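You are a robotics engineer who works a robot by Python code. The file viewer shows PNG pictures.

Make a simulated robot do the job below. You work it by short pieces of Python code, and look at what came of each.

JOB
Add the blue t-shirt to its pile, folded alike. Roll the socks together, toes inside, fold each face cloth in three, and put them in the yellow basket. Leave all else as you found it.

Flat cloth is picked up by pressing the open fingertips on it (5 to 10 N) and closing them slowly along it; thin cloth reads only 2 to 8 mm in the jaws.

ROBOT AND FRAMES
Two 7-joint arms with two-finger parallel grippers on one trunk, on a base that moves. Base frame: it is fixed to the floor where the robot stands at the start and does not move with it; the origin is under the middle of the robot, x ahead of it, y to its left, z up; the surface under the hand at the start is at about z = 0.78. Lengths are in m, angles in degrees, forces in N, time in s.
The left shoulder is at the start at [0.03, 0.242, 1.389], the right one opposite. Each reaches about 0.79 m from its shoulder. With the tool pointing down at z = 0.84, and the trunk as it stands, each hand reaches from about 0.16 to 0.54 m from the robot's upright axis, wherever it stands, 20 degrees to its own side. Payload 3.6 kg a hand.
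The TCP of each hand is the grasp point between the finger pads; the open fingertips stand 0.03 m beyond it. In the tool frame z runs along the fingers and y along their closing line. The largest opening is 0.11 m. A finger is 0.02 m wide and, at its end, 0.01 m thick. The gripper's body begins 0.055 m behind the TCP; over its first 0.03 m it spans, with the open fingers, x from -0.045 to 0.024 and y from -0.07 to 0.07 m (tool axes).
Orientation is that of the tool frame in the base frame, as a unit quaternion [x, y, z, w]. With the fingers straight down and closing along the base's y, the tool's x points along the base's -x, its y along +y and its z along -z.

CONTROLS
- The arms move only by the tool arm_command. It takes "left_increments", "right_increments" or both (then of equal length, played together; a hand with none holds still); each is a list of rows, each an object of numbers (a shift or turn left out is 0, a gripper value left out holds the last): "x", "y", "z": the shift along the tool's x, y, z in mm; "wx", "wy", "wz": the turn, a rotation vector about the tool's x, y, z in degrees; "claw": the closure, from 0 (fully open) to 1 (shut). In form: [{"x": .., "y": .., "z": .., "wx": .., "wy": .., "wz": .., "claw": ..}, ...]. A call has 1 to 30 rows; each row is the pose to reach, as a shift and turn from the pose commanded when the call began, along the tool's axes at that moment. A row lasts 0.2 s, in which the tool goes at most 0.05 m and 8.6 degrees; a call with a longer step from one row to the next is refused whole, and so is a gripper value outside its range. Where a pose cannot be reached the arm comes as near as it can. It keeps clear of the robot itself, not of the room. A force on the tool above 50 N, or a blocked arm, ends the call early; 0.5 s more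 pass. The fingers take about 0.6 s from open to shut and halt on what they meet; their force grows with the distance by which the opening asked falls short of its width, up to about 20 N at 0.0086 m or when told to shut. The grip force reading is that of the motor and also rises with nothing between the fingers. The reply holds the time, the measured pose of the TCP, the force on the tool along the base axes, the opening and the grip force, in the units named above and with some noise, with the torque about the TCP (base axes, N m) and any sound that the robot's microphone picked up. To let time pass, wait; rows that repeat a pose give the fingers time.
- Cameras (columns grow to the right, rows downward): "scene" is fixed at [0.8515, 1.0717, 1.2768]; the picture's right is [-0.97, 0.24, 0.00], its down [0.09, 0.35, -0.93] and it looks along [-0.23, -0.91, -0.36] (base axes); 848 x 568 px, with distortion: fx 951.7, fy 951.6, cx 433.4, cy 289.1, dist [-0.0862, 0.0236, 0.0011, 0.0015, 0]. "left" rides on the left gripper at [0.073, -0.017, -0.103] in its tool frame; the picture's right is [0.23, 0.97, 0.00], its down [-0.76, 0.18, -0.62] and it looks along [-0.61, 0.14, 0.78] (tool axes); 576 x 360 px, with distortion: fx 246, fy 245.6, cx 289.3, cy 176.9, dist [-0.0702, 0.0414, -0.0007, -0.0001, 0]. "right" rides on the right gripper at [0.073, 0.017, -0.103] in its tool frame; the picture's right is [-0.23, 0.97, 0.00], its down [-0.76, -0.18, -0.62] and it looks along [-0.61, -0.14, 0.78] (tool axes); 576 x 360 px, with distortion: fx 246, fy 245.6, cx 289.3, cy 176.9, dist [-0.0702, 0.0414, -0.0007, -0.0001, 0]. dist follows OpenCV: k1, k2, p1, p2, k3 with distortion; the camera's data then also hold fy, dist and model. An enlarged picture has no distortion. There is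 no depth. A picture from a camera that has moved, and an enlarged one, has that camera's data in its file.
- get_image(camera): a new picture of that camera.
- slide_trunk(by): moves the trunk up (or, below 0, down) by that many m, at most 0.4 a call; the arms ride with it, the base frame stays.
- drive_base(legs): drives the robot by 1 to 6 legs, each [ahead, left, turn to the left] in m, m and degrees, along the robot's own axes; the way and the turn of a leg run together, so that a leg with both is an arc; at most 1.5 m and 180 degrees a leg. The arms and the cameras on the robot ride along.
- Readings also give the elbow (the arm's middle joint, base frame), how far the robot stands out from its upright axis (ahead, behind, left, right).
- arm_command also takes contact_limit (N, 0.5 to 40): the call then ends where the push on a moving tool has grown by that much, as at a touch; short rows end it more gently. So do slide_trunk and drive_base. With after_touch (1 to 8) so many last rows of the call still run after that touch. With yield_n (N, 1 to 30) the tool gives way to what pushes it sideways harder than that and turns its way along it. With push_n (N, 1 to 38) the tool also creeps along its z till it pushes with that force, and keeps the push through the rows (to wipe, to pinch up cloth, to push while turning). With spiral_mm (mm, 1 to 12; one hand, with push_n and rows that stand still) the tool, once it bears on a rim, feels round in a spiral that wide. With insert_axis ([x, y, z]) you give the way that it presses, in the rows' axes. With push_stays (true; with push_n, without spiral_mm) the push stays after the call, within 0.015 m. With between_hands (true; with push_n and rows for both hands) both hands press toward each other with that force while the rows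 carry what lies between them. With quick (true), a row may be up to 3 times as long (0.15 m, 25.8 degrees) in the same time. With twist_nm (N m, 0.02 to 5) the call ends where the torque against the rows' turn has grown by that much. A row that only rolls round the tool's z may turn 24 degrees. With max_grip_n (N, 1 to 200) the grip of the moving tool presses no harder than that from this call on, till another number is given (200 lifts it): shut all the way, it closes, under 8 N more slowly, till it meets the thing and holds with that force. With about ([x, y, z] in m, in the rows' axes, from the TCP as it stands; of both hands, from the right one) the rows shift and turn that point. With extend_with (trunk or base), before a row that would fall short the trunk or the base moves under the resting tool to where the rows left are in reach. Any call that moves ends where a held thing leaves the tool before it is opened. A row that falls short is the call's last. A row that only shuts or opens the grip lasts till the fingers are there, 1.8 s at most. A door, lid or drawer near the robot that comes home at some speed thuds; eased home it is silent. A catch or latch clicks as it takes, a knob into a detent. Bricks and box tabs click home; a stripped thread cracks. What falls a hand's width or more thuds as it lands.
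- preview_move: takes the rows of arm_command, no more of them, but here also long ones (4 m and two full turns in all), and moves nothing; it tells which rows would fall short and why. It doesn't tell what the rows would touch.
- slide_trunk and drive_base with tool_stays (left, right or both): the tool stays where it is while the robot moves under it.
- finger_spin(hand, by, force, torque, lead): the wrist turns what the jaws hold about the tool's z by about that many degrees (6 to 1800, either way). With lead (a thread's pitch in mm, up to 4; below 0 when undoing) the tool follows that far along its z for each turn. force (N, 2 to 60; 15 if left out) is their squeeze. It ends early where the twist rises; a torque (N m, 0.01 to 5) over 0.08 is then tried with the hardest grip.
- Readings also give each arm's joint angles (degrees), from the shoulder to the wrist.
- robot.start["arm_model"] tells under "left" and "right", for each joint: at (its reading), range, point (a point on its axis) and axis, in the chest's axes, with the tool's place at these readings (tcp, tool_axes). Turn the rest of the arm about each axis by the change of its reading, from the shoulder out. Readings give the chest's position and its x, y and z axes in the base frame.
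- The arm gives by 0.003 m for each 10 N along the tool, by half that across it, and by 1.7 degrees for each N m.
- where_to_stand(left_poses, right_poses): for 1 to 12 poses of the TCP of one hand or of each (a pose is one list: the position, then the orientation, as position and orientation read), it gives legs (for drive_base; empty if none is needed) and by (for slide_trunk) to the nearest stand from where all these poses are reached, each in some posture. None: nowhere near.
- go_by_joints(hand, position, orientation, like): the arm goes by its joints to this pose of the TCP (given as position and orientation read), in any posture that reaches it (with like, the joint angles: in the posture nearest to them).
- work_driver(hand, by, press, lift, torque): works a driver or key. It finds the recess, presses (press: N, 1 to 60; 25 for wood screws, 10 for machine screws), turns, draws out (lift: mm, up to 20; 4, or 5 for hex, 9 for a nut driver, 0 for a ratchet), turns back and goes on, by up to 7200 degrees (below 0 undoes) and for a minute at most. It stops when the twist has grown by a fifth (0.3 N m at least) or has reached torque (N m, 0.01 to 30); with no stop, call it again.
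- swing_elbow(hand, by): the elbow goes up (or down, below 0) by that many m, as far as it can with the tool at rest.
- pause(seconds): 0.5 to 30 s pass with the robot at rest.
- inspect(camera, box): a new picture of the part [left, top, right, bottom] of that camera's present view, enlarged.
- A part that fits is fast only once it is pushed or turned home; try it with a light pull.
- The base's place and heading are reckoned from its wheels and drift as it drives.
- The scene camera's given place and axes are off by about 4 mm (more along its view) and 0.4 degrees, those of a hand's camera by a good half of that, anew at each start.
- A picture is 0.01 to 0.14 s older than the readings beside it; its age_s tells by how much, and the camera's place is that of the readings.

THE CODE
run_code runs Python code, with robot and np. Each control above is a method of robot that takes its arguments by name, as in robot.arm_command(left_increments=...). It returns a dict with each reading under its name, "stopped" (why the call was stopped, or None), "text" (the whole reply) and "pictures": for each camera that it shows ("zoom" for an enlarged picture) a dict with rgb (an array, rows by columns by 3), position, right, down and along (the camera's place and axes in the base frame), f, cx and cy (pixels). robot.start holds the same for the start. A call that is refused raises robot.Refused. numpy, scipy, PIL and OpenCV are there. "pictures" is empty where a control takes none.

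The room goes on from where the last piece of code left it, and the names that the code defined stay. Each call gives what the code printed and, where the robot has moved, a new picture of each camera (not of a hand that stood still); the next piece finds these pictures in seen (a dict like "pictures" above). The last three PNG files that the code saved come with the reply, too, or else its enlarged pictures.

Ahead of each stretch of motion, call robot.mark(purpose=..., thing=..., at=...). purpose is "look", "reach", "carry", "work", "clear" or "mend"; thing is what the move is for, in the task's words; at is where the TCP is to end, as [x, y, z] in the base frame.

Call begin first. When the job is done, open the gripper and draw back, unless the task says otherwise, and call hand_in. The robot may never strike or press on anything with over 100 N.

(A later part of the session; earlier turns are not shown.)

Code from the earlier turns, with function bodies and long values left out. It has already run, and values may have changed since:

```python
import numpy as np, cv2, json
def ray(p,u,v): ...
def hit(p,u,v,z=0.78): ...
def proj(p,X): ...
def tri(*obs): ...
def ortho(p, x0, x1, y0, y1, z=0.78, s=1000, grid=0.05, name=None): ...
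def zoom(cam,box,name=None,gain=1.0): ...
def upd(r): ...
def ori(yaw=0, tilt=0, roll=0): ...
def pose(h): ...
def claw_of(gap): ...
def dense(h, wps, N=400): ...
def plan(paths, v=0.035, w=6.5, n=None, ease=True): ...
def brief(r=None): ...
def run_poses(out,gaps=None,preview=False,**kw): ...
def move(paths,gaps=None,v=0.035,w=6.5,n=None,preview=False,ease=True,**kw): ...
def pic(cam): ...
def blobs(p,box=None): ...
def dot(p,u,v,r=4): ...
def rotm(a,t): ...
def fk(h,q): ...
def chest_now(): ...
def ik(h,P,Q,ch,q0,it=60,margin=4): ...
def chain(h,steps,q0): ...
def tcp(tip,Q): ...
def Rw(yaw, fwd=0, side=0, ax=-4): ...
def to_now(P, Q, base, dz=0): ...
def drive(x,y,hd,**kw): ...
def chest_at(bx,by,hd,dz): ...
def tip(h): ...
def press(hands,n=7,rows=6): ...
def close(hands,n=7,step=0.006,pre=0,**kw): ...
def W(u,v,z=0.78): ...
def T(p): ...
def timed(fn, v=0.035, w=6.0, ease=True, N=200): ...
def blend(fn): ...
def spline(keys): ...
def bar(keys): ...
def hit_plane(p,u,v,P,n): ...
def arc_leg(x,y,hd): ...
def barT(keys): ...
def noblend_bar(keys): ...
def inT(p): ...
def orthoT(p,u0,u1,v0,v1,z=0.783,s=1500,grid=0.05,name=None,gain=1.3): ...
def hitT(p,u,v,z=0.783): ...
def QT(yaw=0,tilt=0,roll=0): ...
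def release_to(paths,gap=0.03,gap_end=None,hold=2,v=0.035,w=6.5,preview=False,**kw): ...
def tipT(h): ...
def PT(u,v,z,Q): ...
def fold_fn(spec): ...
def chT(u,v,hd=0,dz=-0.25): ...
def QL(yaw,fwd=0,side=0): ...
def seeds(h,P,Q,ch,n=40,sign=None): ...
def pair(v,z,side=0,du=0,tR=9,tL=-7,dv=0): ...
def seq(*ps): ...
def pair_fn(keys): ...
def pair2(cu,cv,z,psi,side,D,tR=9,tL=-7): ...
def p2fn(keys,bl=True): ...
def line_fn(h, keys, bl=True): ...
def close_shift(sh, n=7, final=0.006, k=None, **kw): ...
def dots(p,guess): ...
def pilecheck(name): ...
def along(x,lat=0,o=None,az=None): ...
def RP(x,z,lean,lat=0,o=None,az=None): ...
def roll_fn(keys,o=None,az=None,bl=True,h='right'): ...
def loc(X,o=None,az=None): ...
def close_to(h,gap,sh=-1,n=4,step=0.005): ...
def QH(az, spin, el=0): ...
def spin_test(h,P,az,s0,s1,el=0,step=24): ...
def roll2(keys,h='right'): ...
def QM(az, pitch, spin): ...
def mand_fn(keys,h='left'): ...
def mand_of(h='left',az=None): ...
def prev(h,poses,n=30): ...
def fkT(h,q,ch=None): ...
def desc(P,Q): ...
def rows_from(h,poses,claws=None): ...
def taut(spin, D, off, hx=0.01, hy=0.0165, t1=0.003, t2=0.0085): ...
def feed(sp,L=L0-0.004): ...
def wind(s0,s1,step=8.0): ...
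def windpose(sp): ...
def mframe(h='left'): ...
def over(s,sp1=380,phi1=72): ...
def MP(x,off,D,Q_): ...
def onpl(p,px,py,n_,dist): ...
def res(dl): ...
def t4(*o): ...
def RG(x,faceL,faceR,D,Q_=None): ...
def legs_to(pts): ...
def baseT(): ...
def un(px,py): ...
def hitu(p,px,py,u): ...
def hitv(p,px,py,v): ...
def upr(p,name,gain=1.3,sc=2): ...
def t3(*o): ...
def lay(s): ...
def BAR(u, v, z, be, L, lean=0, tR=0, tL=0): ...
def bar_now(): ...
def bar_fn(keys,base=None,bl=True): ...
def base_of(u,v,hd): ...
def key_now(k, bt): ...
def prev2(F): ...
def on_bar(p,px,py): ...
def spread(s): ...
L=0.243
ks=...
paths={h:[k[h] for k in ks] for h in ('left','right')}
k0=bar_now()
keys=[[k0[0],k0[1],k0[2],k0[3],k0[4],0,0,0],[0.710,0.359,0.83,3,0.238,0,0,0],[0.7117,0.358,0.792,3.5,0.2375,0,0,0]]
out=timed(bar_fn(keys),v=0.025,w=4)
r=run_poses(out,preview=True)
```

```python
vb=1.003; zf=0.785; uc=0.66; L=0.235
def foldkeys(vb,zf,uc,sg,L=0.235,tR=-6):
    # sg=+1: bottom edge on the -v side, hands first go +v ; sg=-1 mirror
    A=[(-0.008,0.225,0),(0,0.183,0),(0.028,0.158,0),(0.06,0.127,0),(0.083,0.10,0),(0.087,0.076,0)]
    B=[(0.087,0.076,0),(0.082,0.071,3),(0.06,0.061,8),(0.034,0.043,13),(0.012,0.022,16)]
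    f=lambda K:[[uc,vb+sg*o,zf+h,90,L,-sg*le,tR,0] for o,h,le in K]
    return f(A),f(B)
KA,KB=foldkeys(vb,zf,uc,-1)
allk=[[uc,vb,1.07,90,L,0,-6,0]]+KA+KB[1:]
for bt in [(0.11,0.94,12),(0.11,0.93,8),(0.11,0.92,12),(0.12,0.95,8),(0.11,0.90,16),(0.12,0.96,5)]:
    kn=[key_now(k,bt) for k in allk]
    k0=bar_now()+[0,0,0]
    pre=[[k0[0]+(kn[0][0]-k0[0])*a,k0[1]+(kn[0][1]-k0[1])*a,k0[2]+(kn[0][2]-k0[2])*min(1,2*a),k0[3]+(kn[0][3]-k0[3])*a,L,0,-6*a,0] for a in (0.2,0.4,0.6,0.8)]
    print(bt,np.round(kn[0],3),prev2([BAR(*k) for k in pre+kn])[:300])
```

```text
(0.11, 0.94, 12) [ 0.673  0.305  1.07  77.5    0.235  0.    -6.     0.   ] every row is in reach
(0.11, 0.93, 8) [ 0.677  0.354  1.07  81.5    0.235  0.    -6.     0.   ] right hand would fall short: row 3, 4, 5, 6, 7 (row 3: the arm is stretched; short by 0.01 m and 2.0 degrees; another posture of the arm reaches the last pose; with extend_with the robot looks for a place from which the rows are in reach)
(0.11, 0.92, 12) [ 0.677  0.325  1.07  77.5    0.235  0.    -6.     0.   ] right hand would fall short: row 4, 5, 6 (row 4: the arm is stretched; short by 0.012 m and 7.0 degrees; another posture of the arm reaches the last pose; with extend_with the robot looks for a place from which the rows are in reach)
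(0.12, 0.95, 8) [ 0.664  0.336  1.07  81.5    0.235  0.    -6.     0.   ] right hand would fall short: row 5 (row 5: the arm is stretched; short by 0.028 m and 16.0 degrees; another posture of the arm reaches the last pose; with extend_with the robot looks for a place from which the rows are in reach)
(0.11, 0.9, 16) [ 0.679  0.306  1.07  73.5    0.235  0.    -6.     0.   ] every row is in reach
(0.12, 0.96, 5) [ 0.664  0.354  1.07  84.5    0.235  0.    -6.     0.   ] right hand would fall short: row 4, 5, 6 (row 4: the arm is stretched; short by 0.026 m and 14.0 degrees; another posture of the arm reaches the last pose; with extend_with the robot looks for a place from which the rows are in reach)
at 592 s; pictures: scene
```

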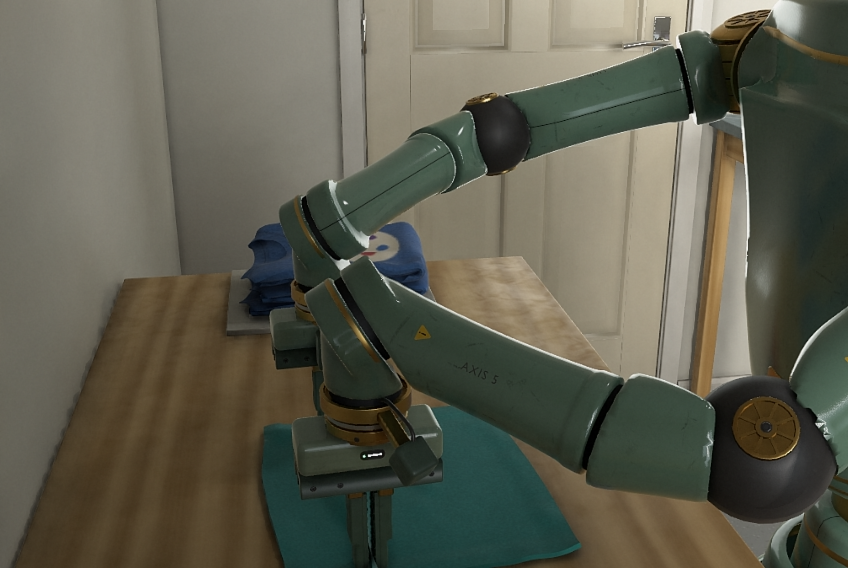

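```python
bt=(0.11,0.94,12)
for db in [(-0.015,0,0),(0,0.015,0),(0,-0.015,0)]:
    b2=tuple(np.add(bt,db)); kn=[key_now(k,b2) for k in allk]
    k0=bar_now()+[0,0,0]; k1=key_now(allk[0],bt)
    pre=[[k0[0]+(k1[0]-k0[0])*a,k0[1]+(k1[1]-k0[1])*a,k0[2]+(k1[2]-k0[2])*min(1,2*a),k0[3]+(k1[3]-k0[3])*a,L,0,-6*a,0] for a in (0.2,0.4,0.6,0.8,1)]
    print(db,prev2([BAR(*k) for k in pre+kn[1:]])[:200])
k0=bar_now()+[0,0,0]; k1=key_now(allk[0],bt)
keys=[k0,[0.708,0.358,0.815,3.5,0.236,0,0,0],[0.675,0.355,0.895,4,L,0,0,0],[0.635,0.35,0.985,10,L,0,-1,0],[0.635,0.335,1.055,38,L,0,-3,0],k1]
out=timed(bar_fn(keys),v=0.028,w=5.5)
r=run_poses(out,preview=True)
if 'every row' in r['text']:
    robot.mark(purpose='work',thing='teal face cloth (lift by the third line so that one third folds down)',at=list(map(float,out['left'][-1][0])))
    run_poses(out); brief(); print(tipT('left'),tipT('right'))
```

```text
(-0.015, 0, 0) right hand would fall short: row 6 (row 6: the arm is stretched; short by 0.011 m and 0.0 degrees; another posture of the arm reaches the last pose; with extend_with the robot looks for a place from w
(0, 0.015, 0) every row is in reach
(0, -0.015, 0) every row is in reach
23 rows; every row is in reach
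left [0.5817 0.2861 1.0975] z_ax [ 0.01 -0.   -1.  ] y_ax [ 0.29  0.96 -0.  ] F [1.6, -0.3, 0.1] gap 0.0042 gf 20.0 elb [0.5491, 0.5731, 1.2571]
right [0.8061 0.2192 1.0958] z_ax [ 0.09 -0.03 -1.  ] y_ax [-0.29 -0.96  0.  ] F [-1.3, -0.6, -0.1] gap 0.0042 gf 20.2 elb [0.518, 0.1541, 1.208]
t 596.8 base [0.1498, 0.3527, -5.0] chest [0.2208, 0.345, 1.1377] stopped None
[0.5577 0.3308 1.0675] [0.7892 0.2811 1.0659]
at 597 s; pictures: scene, right, left
```

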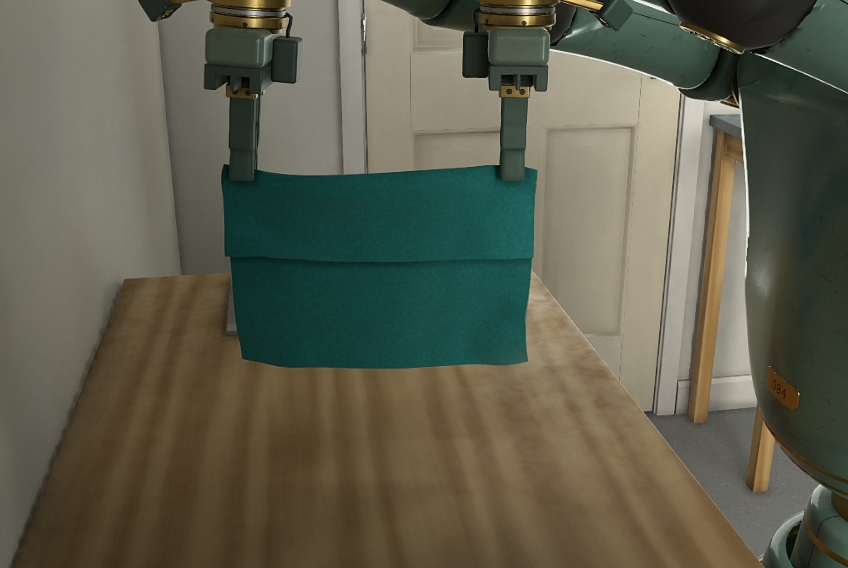

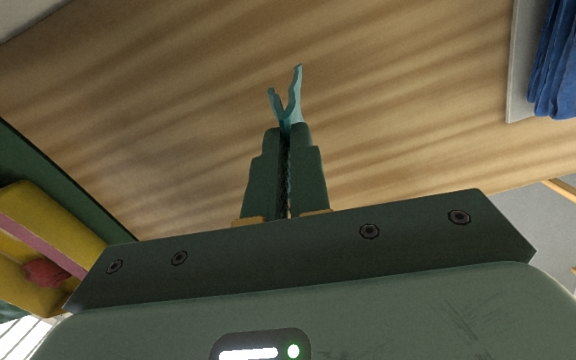

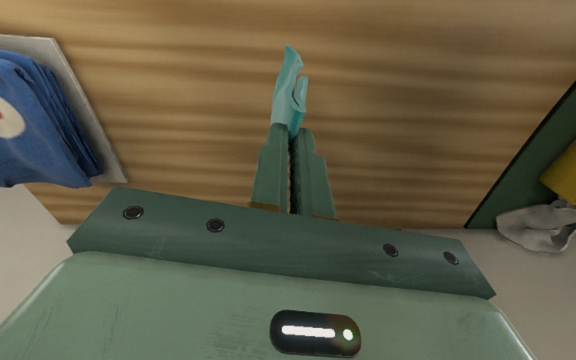

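```python
ps=seen['scene']
for px in [(226,256),(380,262),(533,257),(242,359),(380,368),(527,362),(380,173),(222,166),(537,169)]:
    print(px,on_bar(ps,*px))
legs=legs_to([(0.07,0.64,6),(0.112,0.94,12)]); print(legs)
e=BAR(*allk[0]); robot.mark(purpose='carry',thing='teal face cloth (to the yellow basket)',at=list(map(float,e['left'][0])))
r=upd(robot.drive_base(legs=legs)); brief(); print(baseT(),tipT('left'),tipT('right'))
pl,pr=pic('left'),pic('right')
orthoT(pl,0.42,0.92,0.84,1.28,0.856,s=1600,name='ol.png',gain=1.4)
orthoT(pr,0.42,0.92,0.84,1.28,0.856,s=1600,name='or.png',gain=1.4)
```

```text
(226, 256) [ 0.265 -0.079]
(380, 262) [ 0.12  -0.082]
(533, 257) [-0.022 -0.075]
(242, 359) [ 0.257 -0.185]
(380, 368) [ 0.122 -0.191]
(527, 362) [-0.02  -0.182]
(380, 173) [0.118 0.002]
(222, 166) [0.262 0.008]
(537, 169) [-0.022  0.007]
[[-0.0384, 0.2789, 6.5], [0.0885, 0.2899, 6.0]]
left [0.6272 0.9519 1.0971] z_ax [ 0.01 -0.   -1.  ] y_ax [0.09 1.   0.  ] F [1.3, -0.2, 0.1] gap 0.0042 gf 19.9 elb [0.5372, 1.2252, 1.2569]
right [0.8608 0.9324 1.0961] z_ax [ 0.1  -0.01 -0.99] y_ax [-0.09 -1.    0.01] F [-1.6, -0.9, -0.4] gap 0.004 gf 19.2 elb [0.5949, 0.8052, 1.2059]
t 602.0 base [0.1925, 0.925, 6.5] chest [0.2622, 0.9346, 1.1377] stopped None
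[ 0.119  0.937 11.   ] [0.5508 0.9982 1.0671] [0.788  0.9969 1.0663]
at 603 s; pictures: scene, right, left, ol.png, or.png
```

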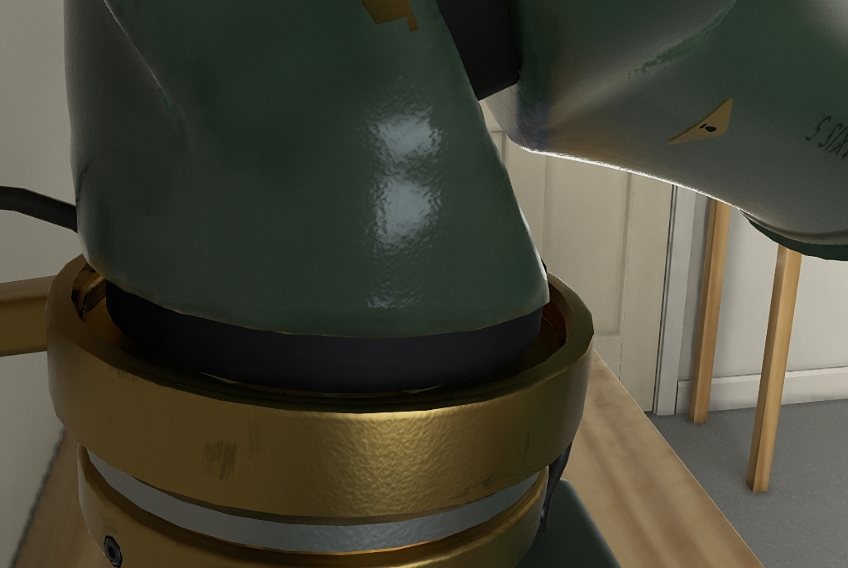

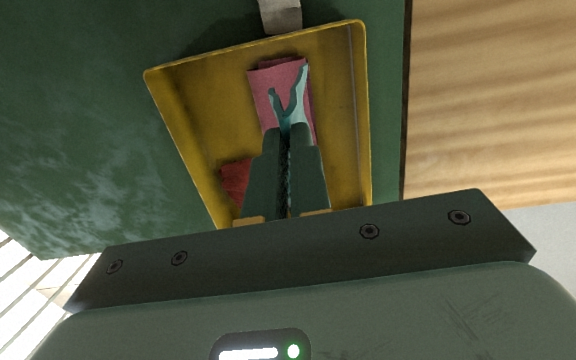

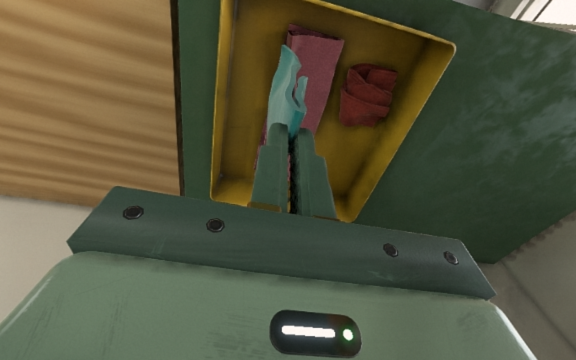

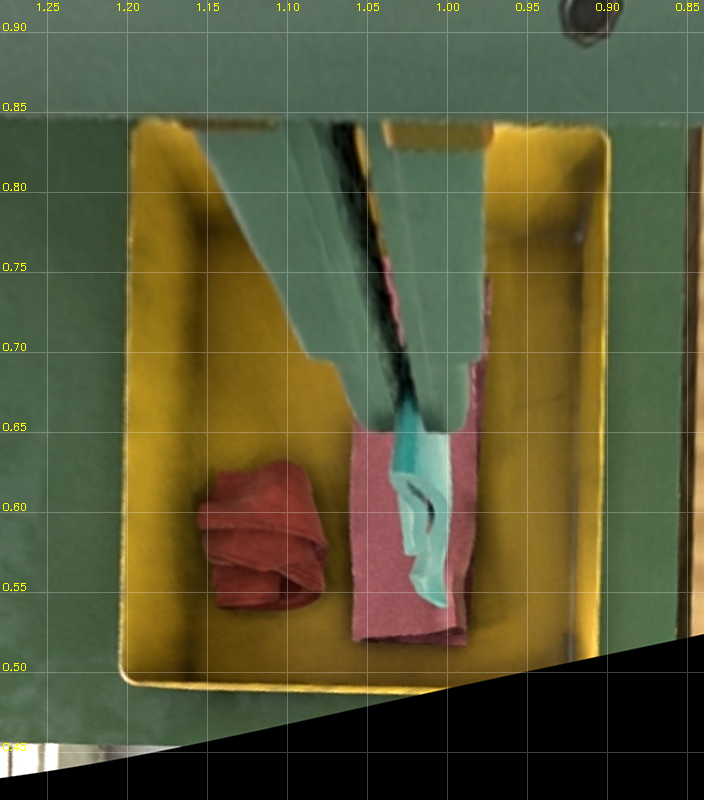

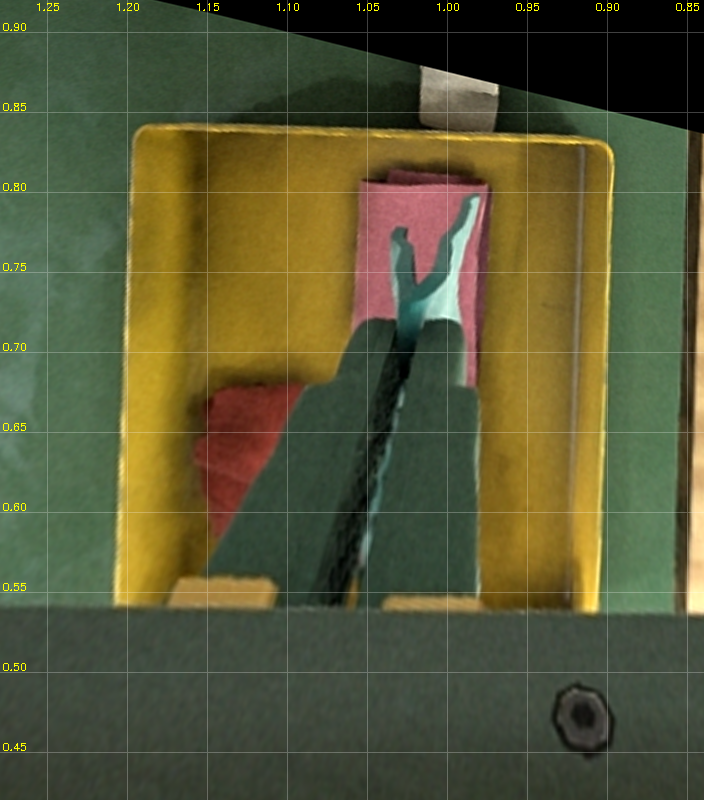

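```python
orthoT(pl,0.45,0.88,0.86,1.24,0.787,s=1900,name='ol.png',gain=1.7,grid=0.025)
orthoT(pr,0.45,0.88,0.86,1.24,0.787,s=1900,name='or.png',gain=1.7,grid=0.025)
print(pl['position'],pr['position'])
print('bottom corners',t3((pl,306,66),(pr,0,0)) if 0 else '')
print(hitT(pl,306,66,0.883),hitT(pr,286,46,0.883))
```

```text
[0.5536 0.9399 1.199 ] [0.9213 0.9091 1.2044]
bottom corners 
[0.5538 1.0176 0.883 ] [0.825  0.9941 0.883 ]
at 603 s; pictures: ol.png, or.png
```

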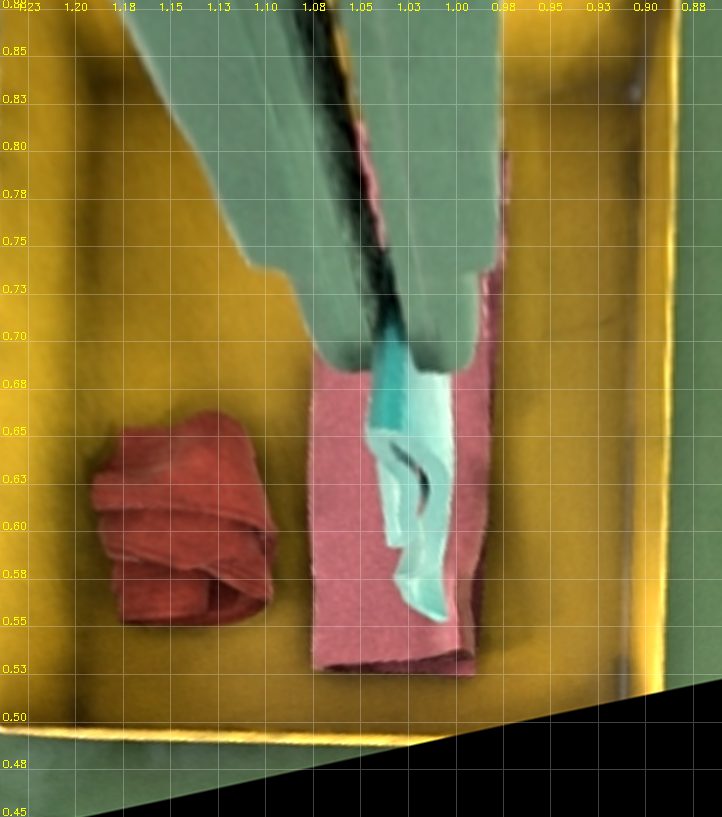

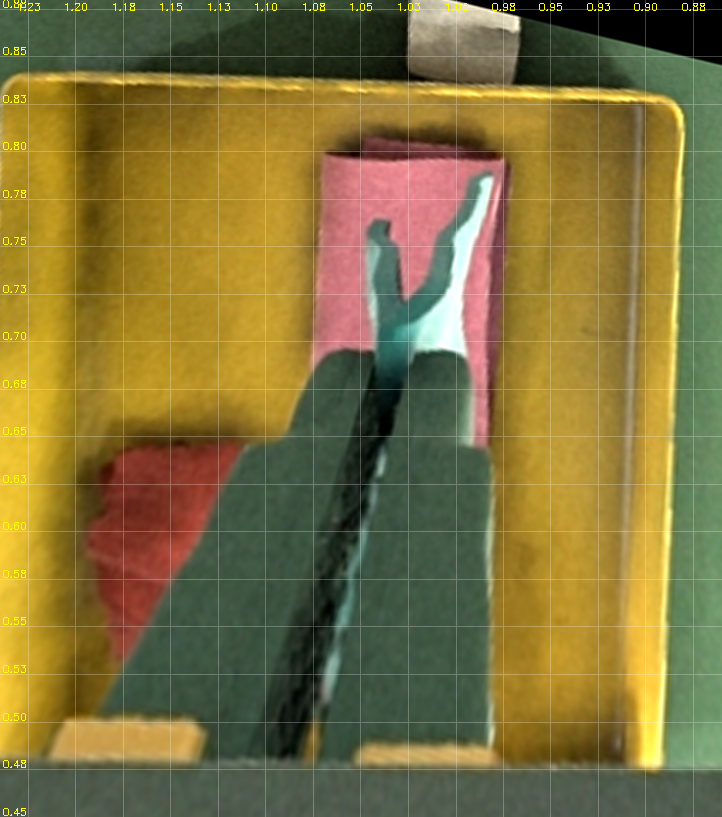

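```python
vb=1.002; zf=0.785; uc=0.663; L=0.235; be=88.7
A=[(-0.004,0.238),(0,0.197),(0.028,0.168),(0.06,0.132),(0.081,0.103),(0.085,0.080)]
B=[(0.085,0.080,0),(0.080,0.073,3),(0.06,0.063,8),(0.034,0.047,12),(0.012,0.030,15)]
KA=[[uc,vb-o,zf+h,be,L,0,-6,0] for o,h in A]; KB=[[uc,vb-o,zf+h,be,L,le,-6,0] for o,h,le in B]
k0=bar_now()+[0,-6,0]
print(prev2([BAR(*k) for k in KA+KB[1:]]))
out=timed(bar_fn([k0]+KA),v=0.018,w=4)
r=run_poses(out,preview=True)
if 'every row' in r['text']:
    robot.mark(purpose='work',thing='teal face cloth (lay its bottom third in the basket)',at=list(map(float,out['left'][-1][0])))
    run_poses(out); brief(); print(tipT('left'),tipT('right'))
    zoom('left',[140,0,440,200],'zl.png',1.5); zoom('right',[140,0,440,200],'zr.png',1.5)
```

```text
every row is in reach
16 rows; every row is in reach
left [0.6163 0.8741 0.8943] z_ax [ 0.  0. -1.] y_ax [0.1  0.99 0.  ] F [0.5, -0.4, 0.5] gap 0.0042 gf 20.7 elb [0.565, 1.157, 1.12]
right [0.8463 0.8509 0.8951] z_ax [ 0.1  -0.01 -0.99] y_ax [-0.1 -1.   0. ] F [-0.7, -0.9, -0.2] gap 0.004 gf 20.0 elb [0.61, 0.663, 1.051]
t 609.5 base [0.1924, 0.9246, 6.5] chest [0.2624, 0.9337, 1.1375] stopped None
[0.5458 0.9198 0.8643] [0.78   0.9146 0.8653]
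at 610 s; pictures: scene, right, left, zl.png, zr.png
```

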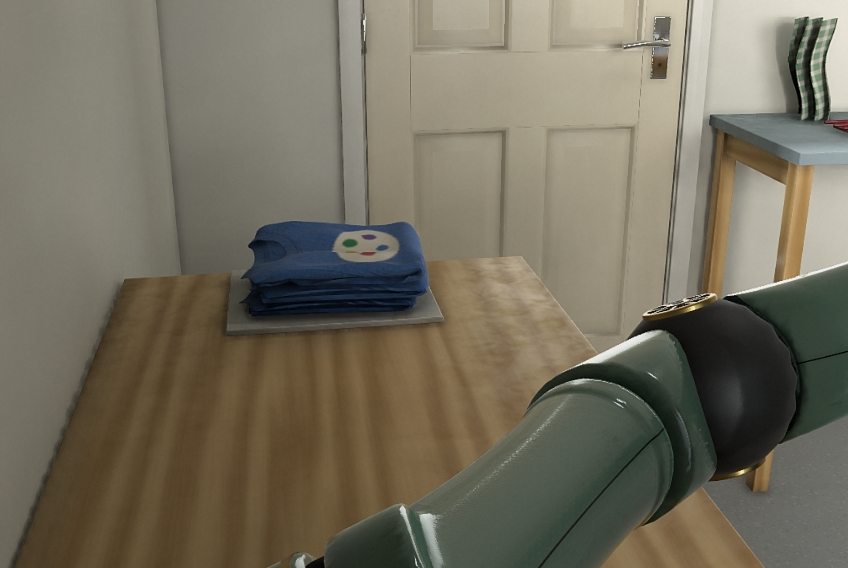

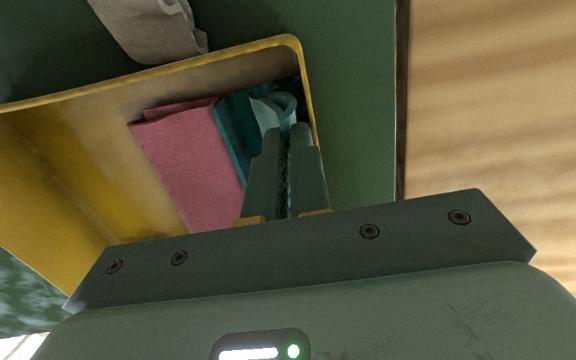

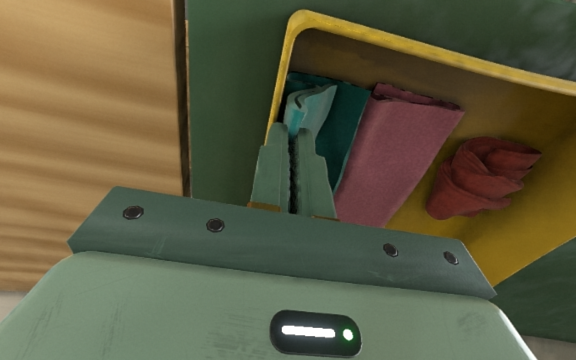

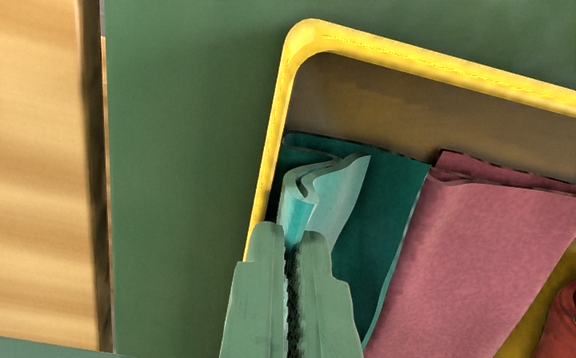

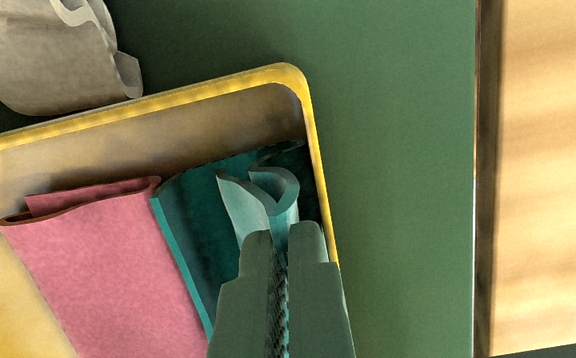

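```python
zl=zoom('left',[230,50,390,150],'zl.png',2.0); zr=zoom('right',[190,50,350,150],'zr.png',2.0)
pl,pr=seen['left'],seen['right']
print('flap near',hitu(pl,332,82,0.524).round(3),'flap far',hitu(pr,253,96,0.803).round(3))
print('bottom near',hitu(pl,365,92,0.526).round(3),'bottom far',hitu(pr,219,108,0.803).round(3))
print('fold near',hitu(pl,287,76,0.526).round(3),'fold far',hitu(pr,298,80,0.803).round(3))
```

```text
flap near [0.524 0.947 0.811] flap far [0.803 0.935 0.833]
bottom near [0.526 0.974 0.81 ] bottom far [0.803 0.958 0.842]
fold near [0.526 0.913 0.813] fold far [0.803 0.903 0.819]
at 610 s; pictures: zl.png, zr.png
```

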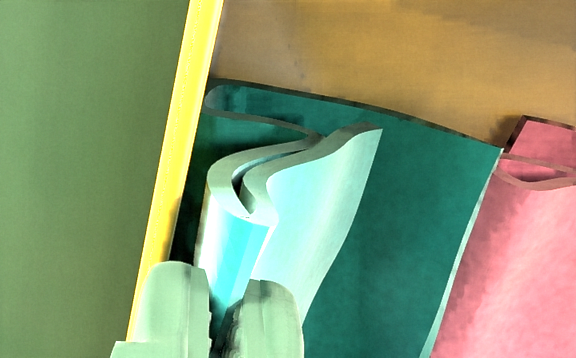

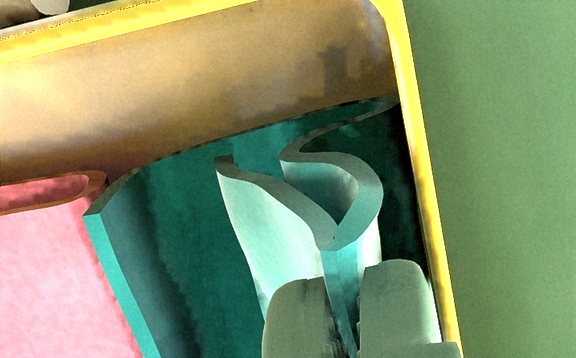

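```python
for nm,p,px in [('flap near',zl,(381,129)),('flap far',zr,(218,160)),('bottom near',zl,(502,148)),('bottom far',zr,(84,216)),('fold near',zl,(205,92)),('fold far',zr,(398,97)),('S near',zl,(325,135)),('S far',zr,(281,155)),('pink near edge',zl,(497,165)),('pink far edge',zr,(108,180))]:
    print(nm,[tuple(hitT(p,*px,z).round(3)) for z in (0.79,0.80,0.81,0.82)])
```

```text
flap near [(np.float64(0.531), np.float64(0.957), np.float64(0.79)), (np.float64(0.528), np.float64(0.954), np.float64(0.8)), (np.float64(0.526), np.float64(0.951), np.float64(0.81)), (np.float64(0.523), np.float64(0.949), np.float64(0.82))]
flap far [(np.float64(0.796), np.float64(0.947), np.float64(0.79)), (np.float64(0.798), np.float64(0.945), np.float64(0.8)), (np.float64(0.8), np.float64(0.942), np.float64(0.81)), (np.float64(0.802), np.float64(0.94), np.float64(0.82))]
bottom near [(np.float64(0.53), np.float64(0.987), np.float64(0.79)), (np.float64(0.527), np.float64(0.983), np.float64(0.8)), (np.float64(0.524), np.float64(0.979), np.float64(0.81)), (np.float64(0.522), np.float64(0.975), np.float64(0.82))]
bottom far [(np.float64(0.792), np.float64(0.985), np.float64(0.79)), (np.float64(0.794), np.float64(0.981), np.float64(0.8)), (np.float64(0.796), np.float64(0.976), np.float64(0.81)), (np.float64(0.798), np.float64(0.972), np.float64(0.82))]
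fold near [(np.float64(0.532), np.float64(0.914), np.float64(0.79)), (np.float64(0.529), np.float64(0.913), np.float64(0.8)), (np.float64(0.526), np.float64(0.913), np.float64(0.81)), (np.float64(0.523), np.float64(0.912), np.float64(0.82))]
fold far [(np.float64(0.8), np.float64(0.901), np.float64(0.79)), (np.float64(0.802), np.float64(0.901), np.float64(0.8)), (np.float64(0.804), np.float64(0.901), np.float64(0.81)), (np.float64(0.805), np.float64(0.901), np.float64(0.82))]
S near [(np.float64(0.535), np.float64(0.944), np.float64(0.79)), (np.float64(0.532), np.float64(0.942), np.float64(0.8)), (np.float64(0.529), np.float64(0.94), np.float64(0.81)), (np.float64(0.526), np.float64(0.938), np.float64(0.82))]
S far [(np.float64(0.794), np.float64(0.932), np.float64(0.79)), (np.float64(0.796), np.float64(0.93), np.float64(0.8)), (np.float64(0.798), np.float64(0.928), np.float64(0.81)), (np.float64(0.8), np.float64(0.927), np.float64(0.82))]
pink near edge [(np.float64(0.534), np.float64(0.987), np.float64(0.79)), (np.float64(0.531), np.float64(0.983), np.float64(0.8)), (np.float64(0.528), np.float64(0.979), np.float64(0.81)), (np.float64(0.525), np.float64(0.975), np.float64(0.82))]
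pink far edge [(np.float64(0.798), np.float64(0.975), np.float64(0.79)), (np.float64(0.8), np.float64(0.972), np.float64(0.8)), (np.float64(0.802), np.float64(0.968), np.float64(0.81)), (np.float64(0.804), np.float64(0.964), np.float64(0.82))]
at 610 s; pictures: none, as the robot has not moved
```

```python
k0=bar_now()+[0,-6,0]
K=[(0.928,0.908),(0.972,0.968),(1.012,1.005),(1.026,1.006),(1.021,0.986),(0.998,0.962)]
keys=[k0]+[[uc,v,z,89.2,L,0,-6,0] for v,z in K]
out=timed(bar_fn(keys),v=0.018,w=4)
r=run_poses(out,preview=True)
if 'every row' in r['text']:
    robot.mark(purpose='mend',thing='teal face cloth (set its bottom edge down anew)',at=list(map(float,out['left'][-1][0])))
    run_poses(out); brief(); print(tipT('left'),tipT('right'))
    zl=zoom('left',[200,10,420,150],'zl.png',1.8); zr=zoom('right',[160,10,380,150],'zr.png',1.8)
```

```text
16 rows; every row is in reach
left [0.6227 0.9539 0.992 ] z_ax [-0.  0. -1.] y_ax [0.09 1.   0.  ] F [0.9, -0.3, 0.1] gap 0.0042 gf 19.9 elb [0.555, 1.2349, 1.1891]
right [0.8534 0.9317 0.9915] z_ax [ 0.11 -0.   -0.99] y_ax [-0.09 -1.   -0.  ] F [-0.8, -0.7, -0.3] gap 0.004 gf 19.5 elb [0.6189, 0.7461, 1.1229]
t 613.1 base [0.1924, 0.9246, 6.5] chest [0.2623, 0.9336, 1.1381] stopped None
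[0.5459 0.9999 0.962 ] [0.7809 0.9959 0.9617]
at 614 s; pictures: scene, right, left, zl.png, zr.png
```

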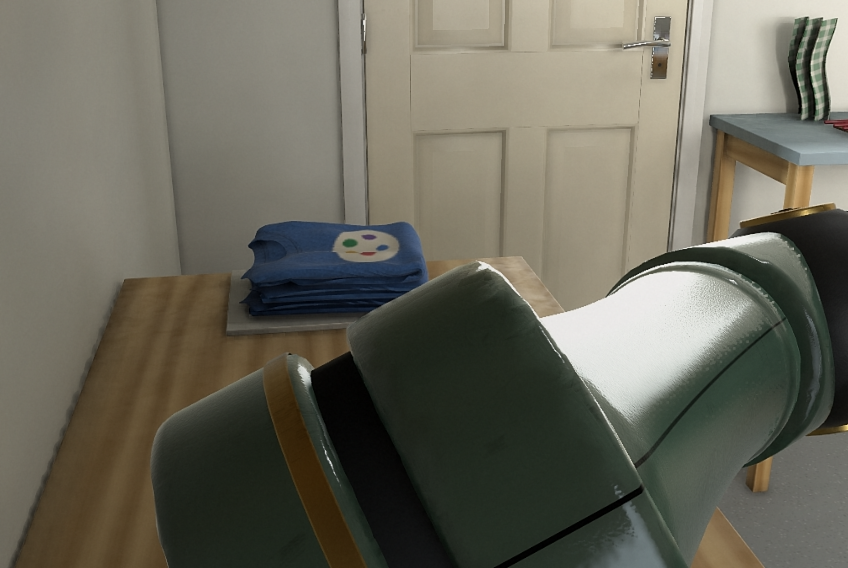

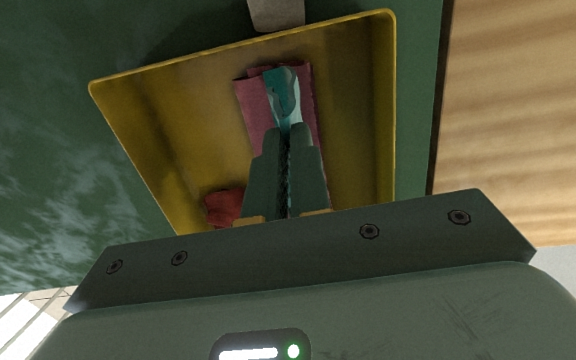

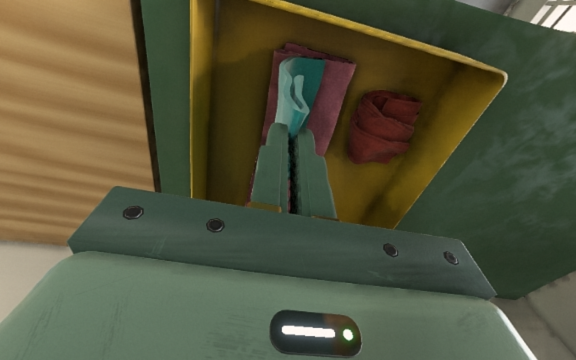

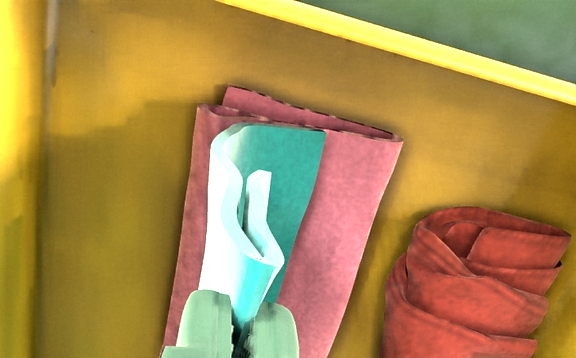

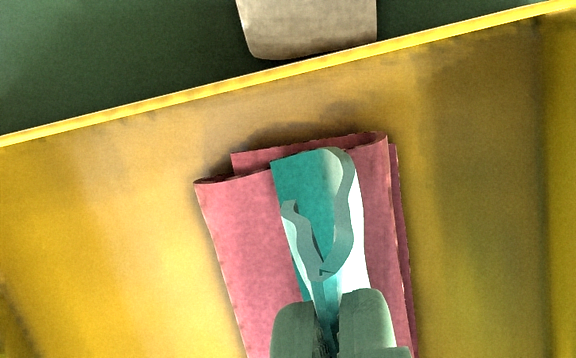

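```python
for nm,p,px in [('bottom near',zl,(326,131)),('bottom far',zr,(271,161)),('pink +v near',zl,(403,141)),('pink +v far',zr,(194,182)),('pink -v near',zl,(198,104)),('pink -v far',zr,(386,133))]:
    print(nm,[list(map(float,hitT(p,*px,z).round(3))) for z in (0.80,0.81)])
```

```text
bottom near [[0.53, 1.038, 0.8], [0.528, 1.036, 0.81]]
bottom far [[0.801, 1.027, 0.8], [0.802, 1.026, 0.81]]
pink +v near [[0.527, 1.073, 0.8], [0.525, 1.07, 0.81]]
pink +v far [[0.801, 1.065, 0.8], [0.802, 1.062, 0.81]]
pink -v near [[0.532, 0.98, 0.8], [0.53, 0.98, 0.81]]
pink -v far [[0.8, 0.973, 0.8], [0.801, 0.974, 0.81]]
at 614 s; pictures: none, as the robot has not moved
```

```python
k0=bar_now()+[0,-6,0]; be=88.3
K=[(0.968,0.930),(0.946,0.899),(0.939,0.874)]
keys=[k0]+[[uc,v,z,be,L,0,-6,0] for v,z in K]
out=timed(bar_fn(keys),v=0.018,w=4)
r=run_poses(out,preview=True)
if 'every row' in r['text']:
    robot.mark(purpose='work',thing='teal face cloth (lay its bottom third in the basket)',at=list(map(float,out['left'][-1][0])))
    run_poses(out); brief(); print(tipT('left'),tipT('right'))
    zl=zoom('left',[230,40,410,153],'zl.png',2.0); zr=zoom('right',[170,40,350,153],'zr.png',2.0)
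```

```text
9 rows; every row is in reach
left [0.6177 0.8966 0.9042] z_ax [-0. -0. -1.] y_ax [ 0.11  0.99 -0.  ] F [0.9, -0.3, 0.2] gap 0.0042 gf 20.1 elb [0.566, 1.1801, 1.1271]
right [0.8481 0.8722 0.9037] z_ax [ 0.1  -0.02 -0.99] y_ax [-0.11 -0.99  0.  ] F [-0.6, -0.6, -0.3] gap 0.004 gf 19.7 elb [0.614, 0.6819, 1.0628]
t 616.5 base [0.1924, 0.9246, 6.5] chest [0.2625, 0.934, 1.1374] stopped None
[0.5455 0.9422 0.8742] [0.7801 0.9358 0.8739]
at 617 s; pictures: scene, right, left, zl.png, zr.png
```

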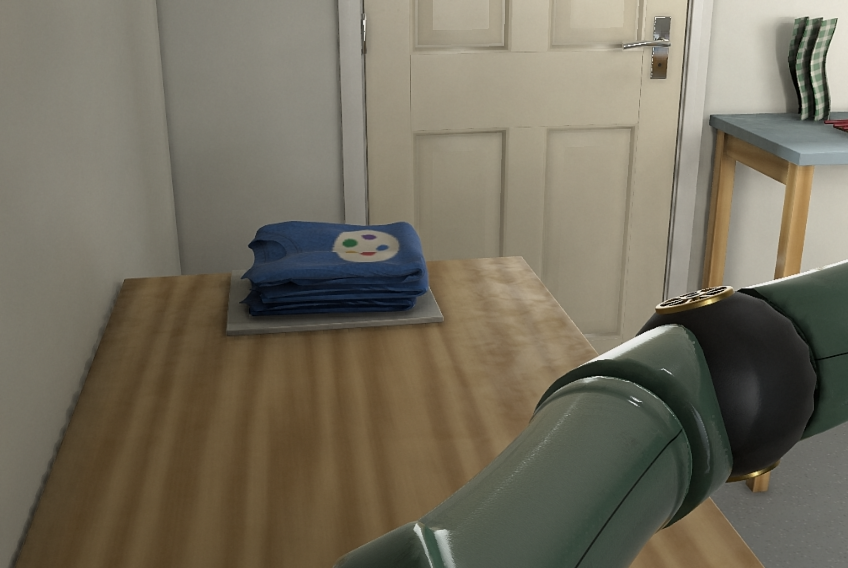

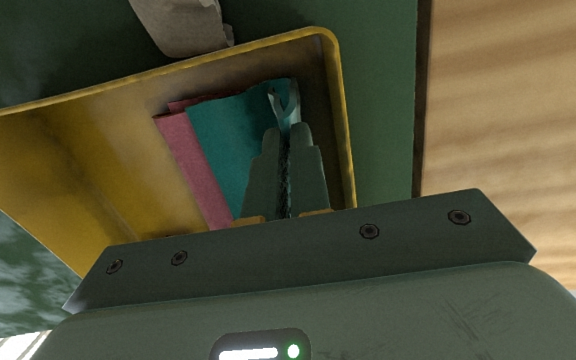

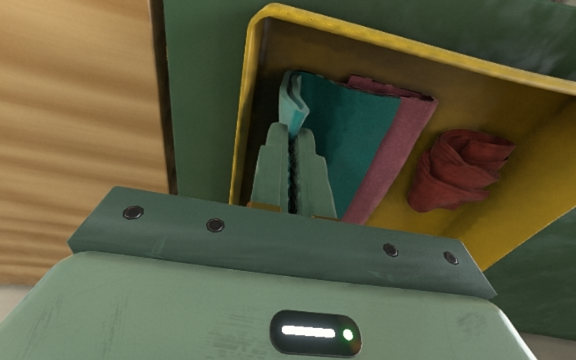

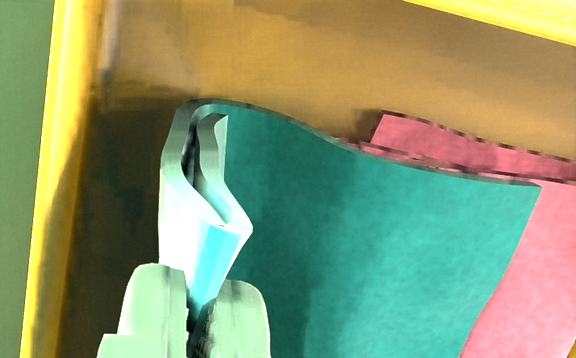

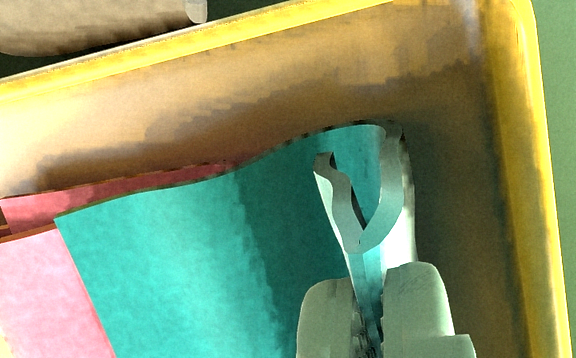

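```python
for nm,p,px in [('bottom near',zl,(541,186)),('bottom far',zr,(56,217)),('fold near',zl,(180,108)),('fold far',zr,(400,126)),('flap near',zl,(224,116)),('flap far',zr,(323,154))]:
    print(nm,[list(map(float,hitT(p,*px,z).round(3))) for z in (0.79,0.80,0.81)])
```

```text
bottom near [[0.533, 1.043, 0.79], [0.53, 1.037, 0.8], [0.527, 1.032, 0.81]]
bottom far [[0.799, 1.033, 0.79], [0.801, 1.028, 0.8], [0.803, 1.023, 0.81]]
fold near [[0.533, 0.935, 0.79], [0.53, 0.935, 0.8], [0.527, 0.935, 0.81]]
fold far [[0.798, 0.927, 0.79], [0.8, 0.927, 0.8], [0.801, 0.927, 0.81]]
flap near [[0.532, 0.948, 0.79], [0.53, 0.947, 0.8], [0.527, 0.946, 0.81]]
flap far [[0.796, 0.95, 0.79], [0.798, 0.949, 0.8], [0.8, 0.947, 0.81]]
at 617 s; pictures: none, as the robot has not moved
```

```python
k0=bar_now()+[0,-6,0]
K=[(0.942,0.865,0),(0.952,0.862,-4),(0.975,0.857,-11),(1.0,0.843,-18),(1.018,0.827,-23)]
keys=[k0]+[[uc,v,z,be,L,le,-6,0] for v,z,le in K]
out=timed(bar_fn(keys),v=0.014,w=4)
r=run_poses(out,preview=True)
if 'every row' in r['text']:
    robot.mark(purpose='work',thing='teal face cloth (fold it over in three)',at=list(map(float,out['left'][-1][0])))
    run_poses(out); brief(); print(tipT('left'),tipT('right'))
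    zl=zoom('left',[130,30,370,180],'zl.png',2.0); zr=zoom('right',[210,30,450,180],'zr.png',2.0)
```

```text
10 rows; right hand would fall short: row 7, 8, 9, 10 (row 7: the arm is stretched; short by 0.014 m and 3.0 degrees; the last pose is in reach with the trunk moved by -0.25 m; with extend_with the robot looks for a place from which the rows are in reach)
at 617 s; pictures: scene
```

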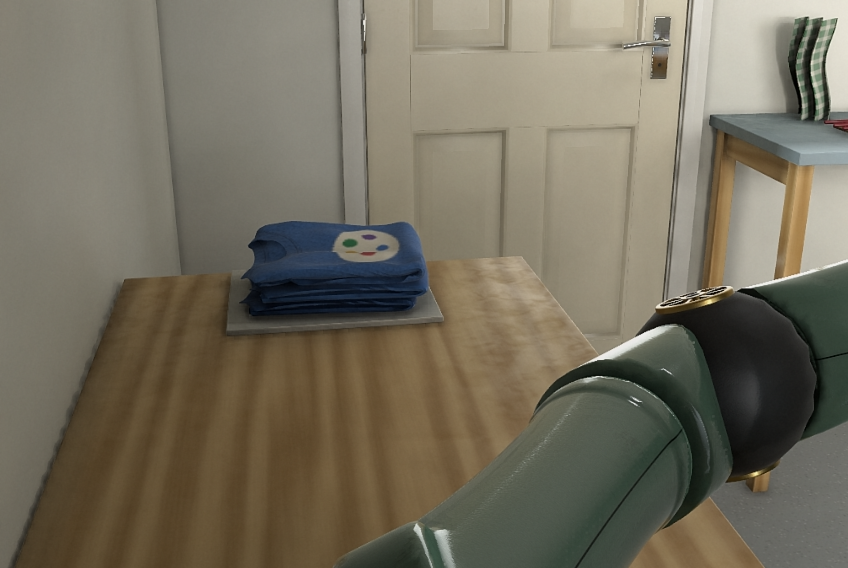

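```python
def BAR2(u,v,z,be,L,leR,leL,tR,tL):
    return {'left':BAR(u,v,z,be,L,leL,tR,tL)['left'],'right':BAR(u,v,z,be,L,leR,tR,tL)['right']}
def bar2_fn(keys):
    f=spline(keys); return blend(lambda s:BAR2(*f(s)))
for leR,tR in [(-16,-14),(-12,-12),(-16,-18),(-8,-10),(-20,-22)]:
    keys=[bar_now()+[0,0,-6,0]]+[[uc,v,z,be,L,leR*le/-23,le,-6+(tR+6)*le/-23,0] for v,z,le in K]
    post=[[uc,1.035,0.828,be,L,leR*0.7,-18,tR,0],[uc,1.04,0.86,be,L,leR*0.4,-10,tR,0]]
    print(leR,tR,prev2([BAR2(*k) for k in keys[1:]+post])[:160])
```

```text
-16 -14 every row is in reach
-12 -12 every row is in reach
-16 -18 every row is in reach
-8 -10 every row is in reach
-20 -22 every row is in reach
at 617 s; pictures: scene
```

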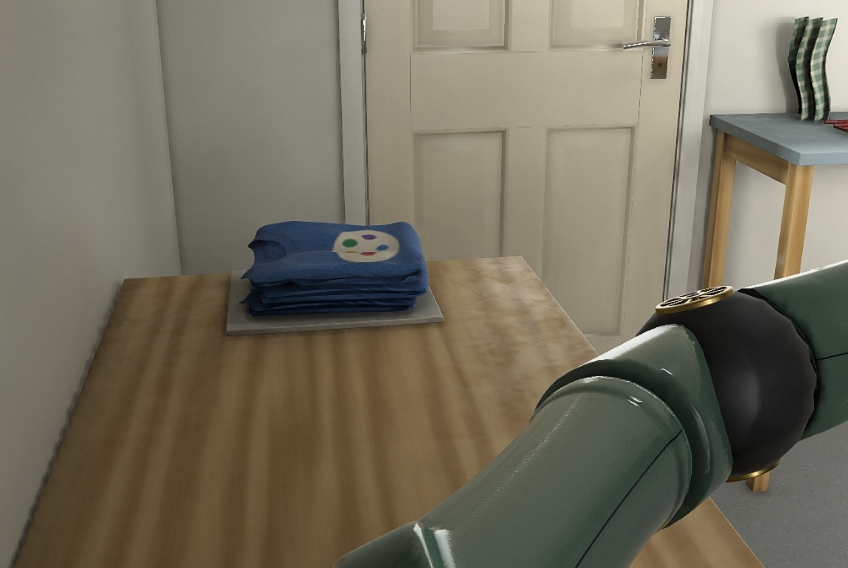

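```python
leR,tR=-14,-13
keys=[bar_now()+[0,0,-6,0]]+[[uc,v,z,be,L,leR*le/-23,le*0.85,-6+(tR+6)*le/-23,0] for v,z,le in K]
out=timed(bar2_fn(keys),v=0.014,w=4)
r=run_poses(out,preview=True)
if 'every row' in r['text']:
    robot.mark(purpose='work',thing='teal face cloth (fold it over in three)',at=list(map(float,out['left'][-1][0])))
    run_poses(out); brief(); print(tipT('left'),tipT('right'))
    zl=zoom('left',[130,30,370,180],'zl.png',2.0); zr=zoom('right',[210,30,450,180],'zr.png',2.0)
```

```text
10 rows; every row is in reach
left [0.6255 0.9853 0.8559] z_ax [-0.03 -0.33 -0.94] y_ax [ 0.11  0.94 -0.33] F [1.0, -0.5, -0.1] gap 0.0042 gf 19.8 elb [0.5188, 1.315, 1.0453]
right [0.8521 0.9579 0.8562] z_ax [ 0.19 -0.26 -0.95] y_ax [-0.16 -0.96  0.23] F [-0.9, -0.8, 0.1] gap 0.004 gf 19.9 elb [0.5811, 0.8409, 1.0772]
t 619.3 base [0.1924, 0.9246, 6.5] chest [0.2623, 0.9338, 1.1378] stopped None
[0.5461 1.0214 0.8276] [0.7807 1.0145 0.8278]
at 619 s; pictures: scene, right, left, zl.png, zr.png
```

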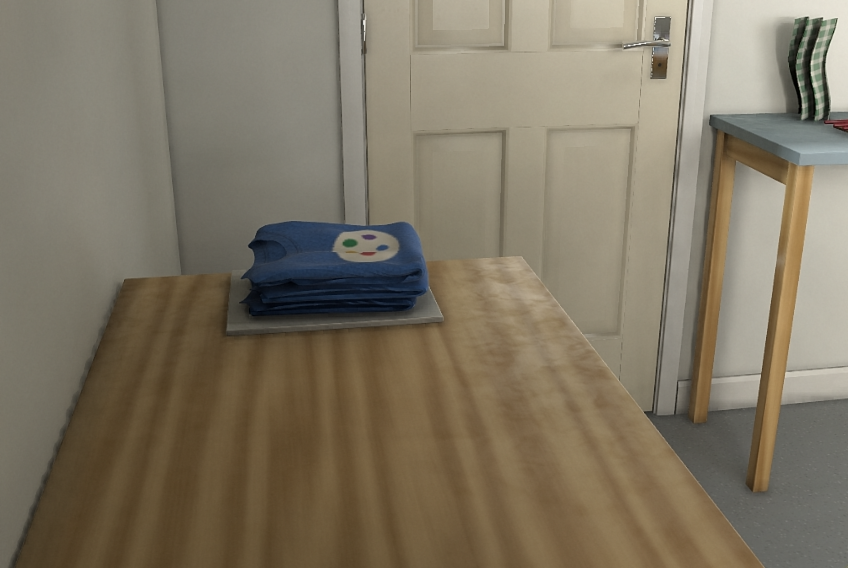

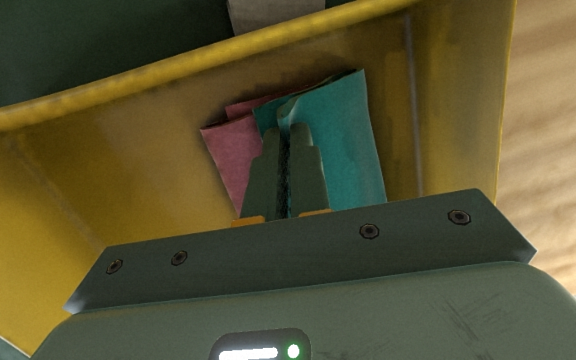

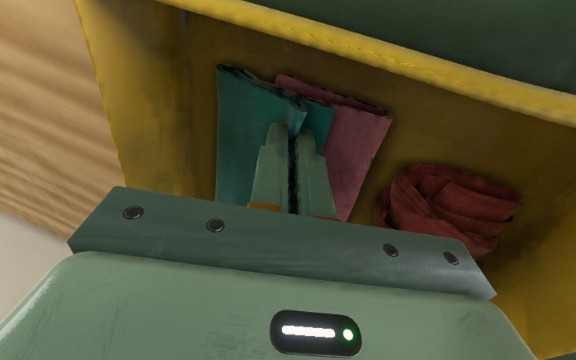

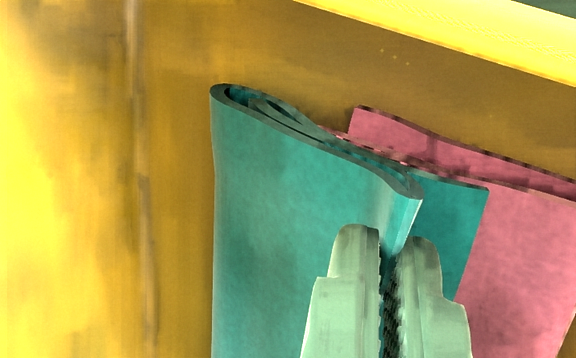

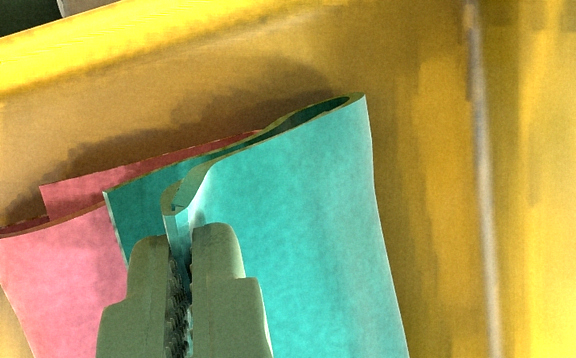

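```python
zl=zoom('left',[210,55,310,118],'zl.png',2.6); zr=zoom('right',[275,55,375,118],'zr.png',2.0)
```

```text
at 619 s; pictures: zl.png, zr.png
```

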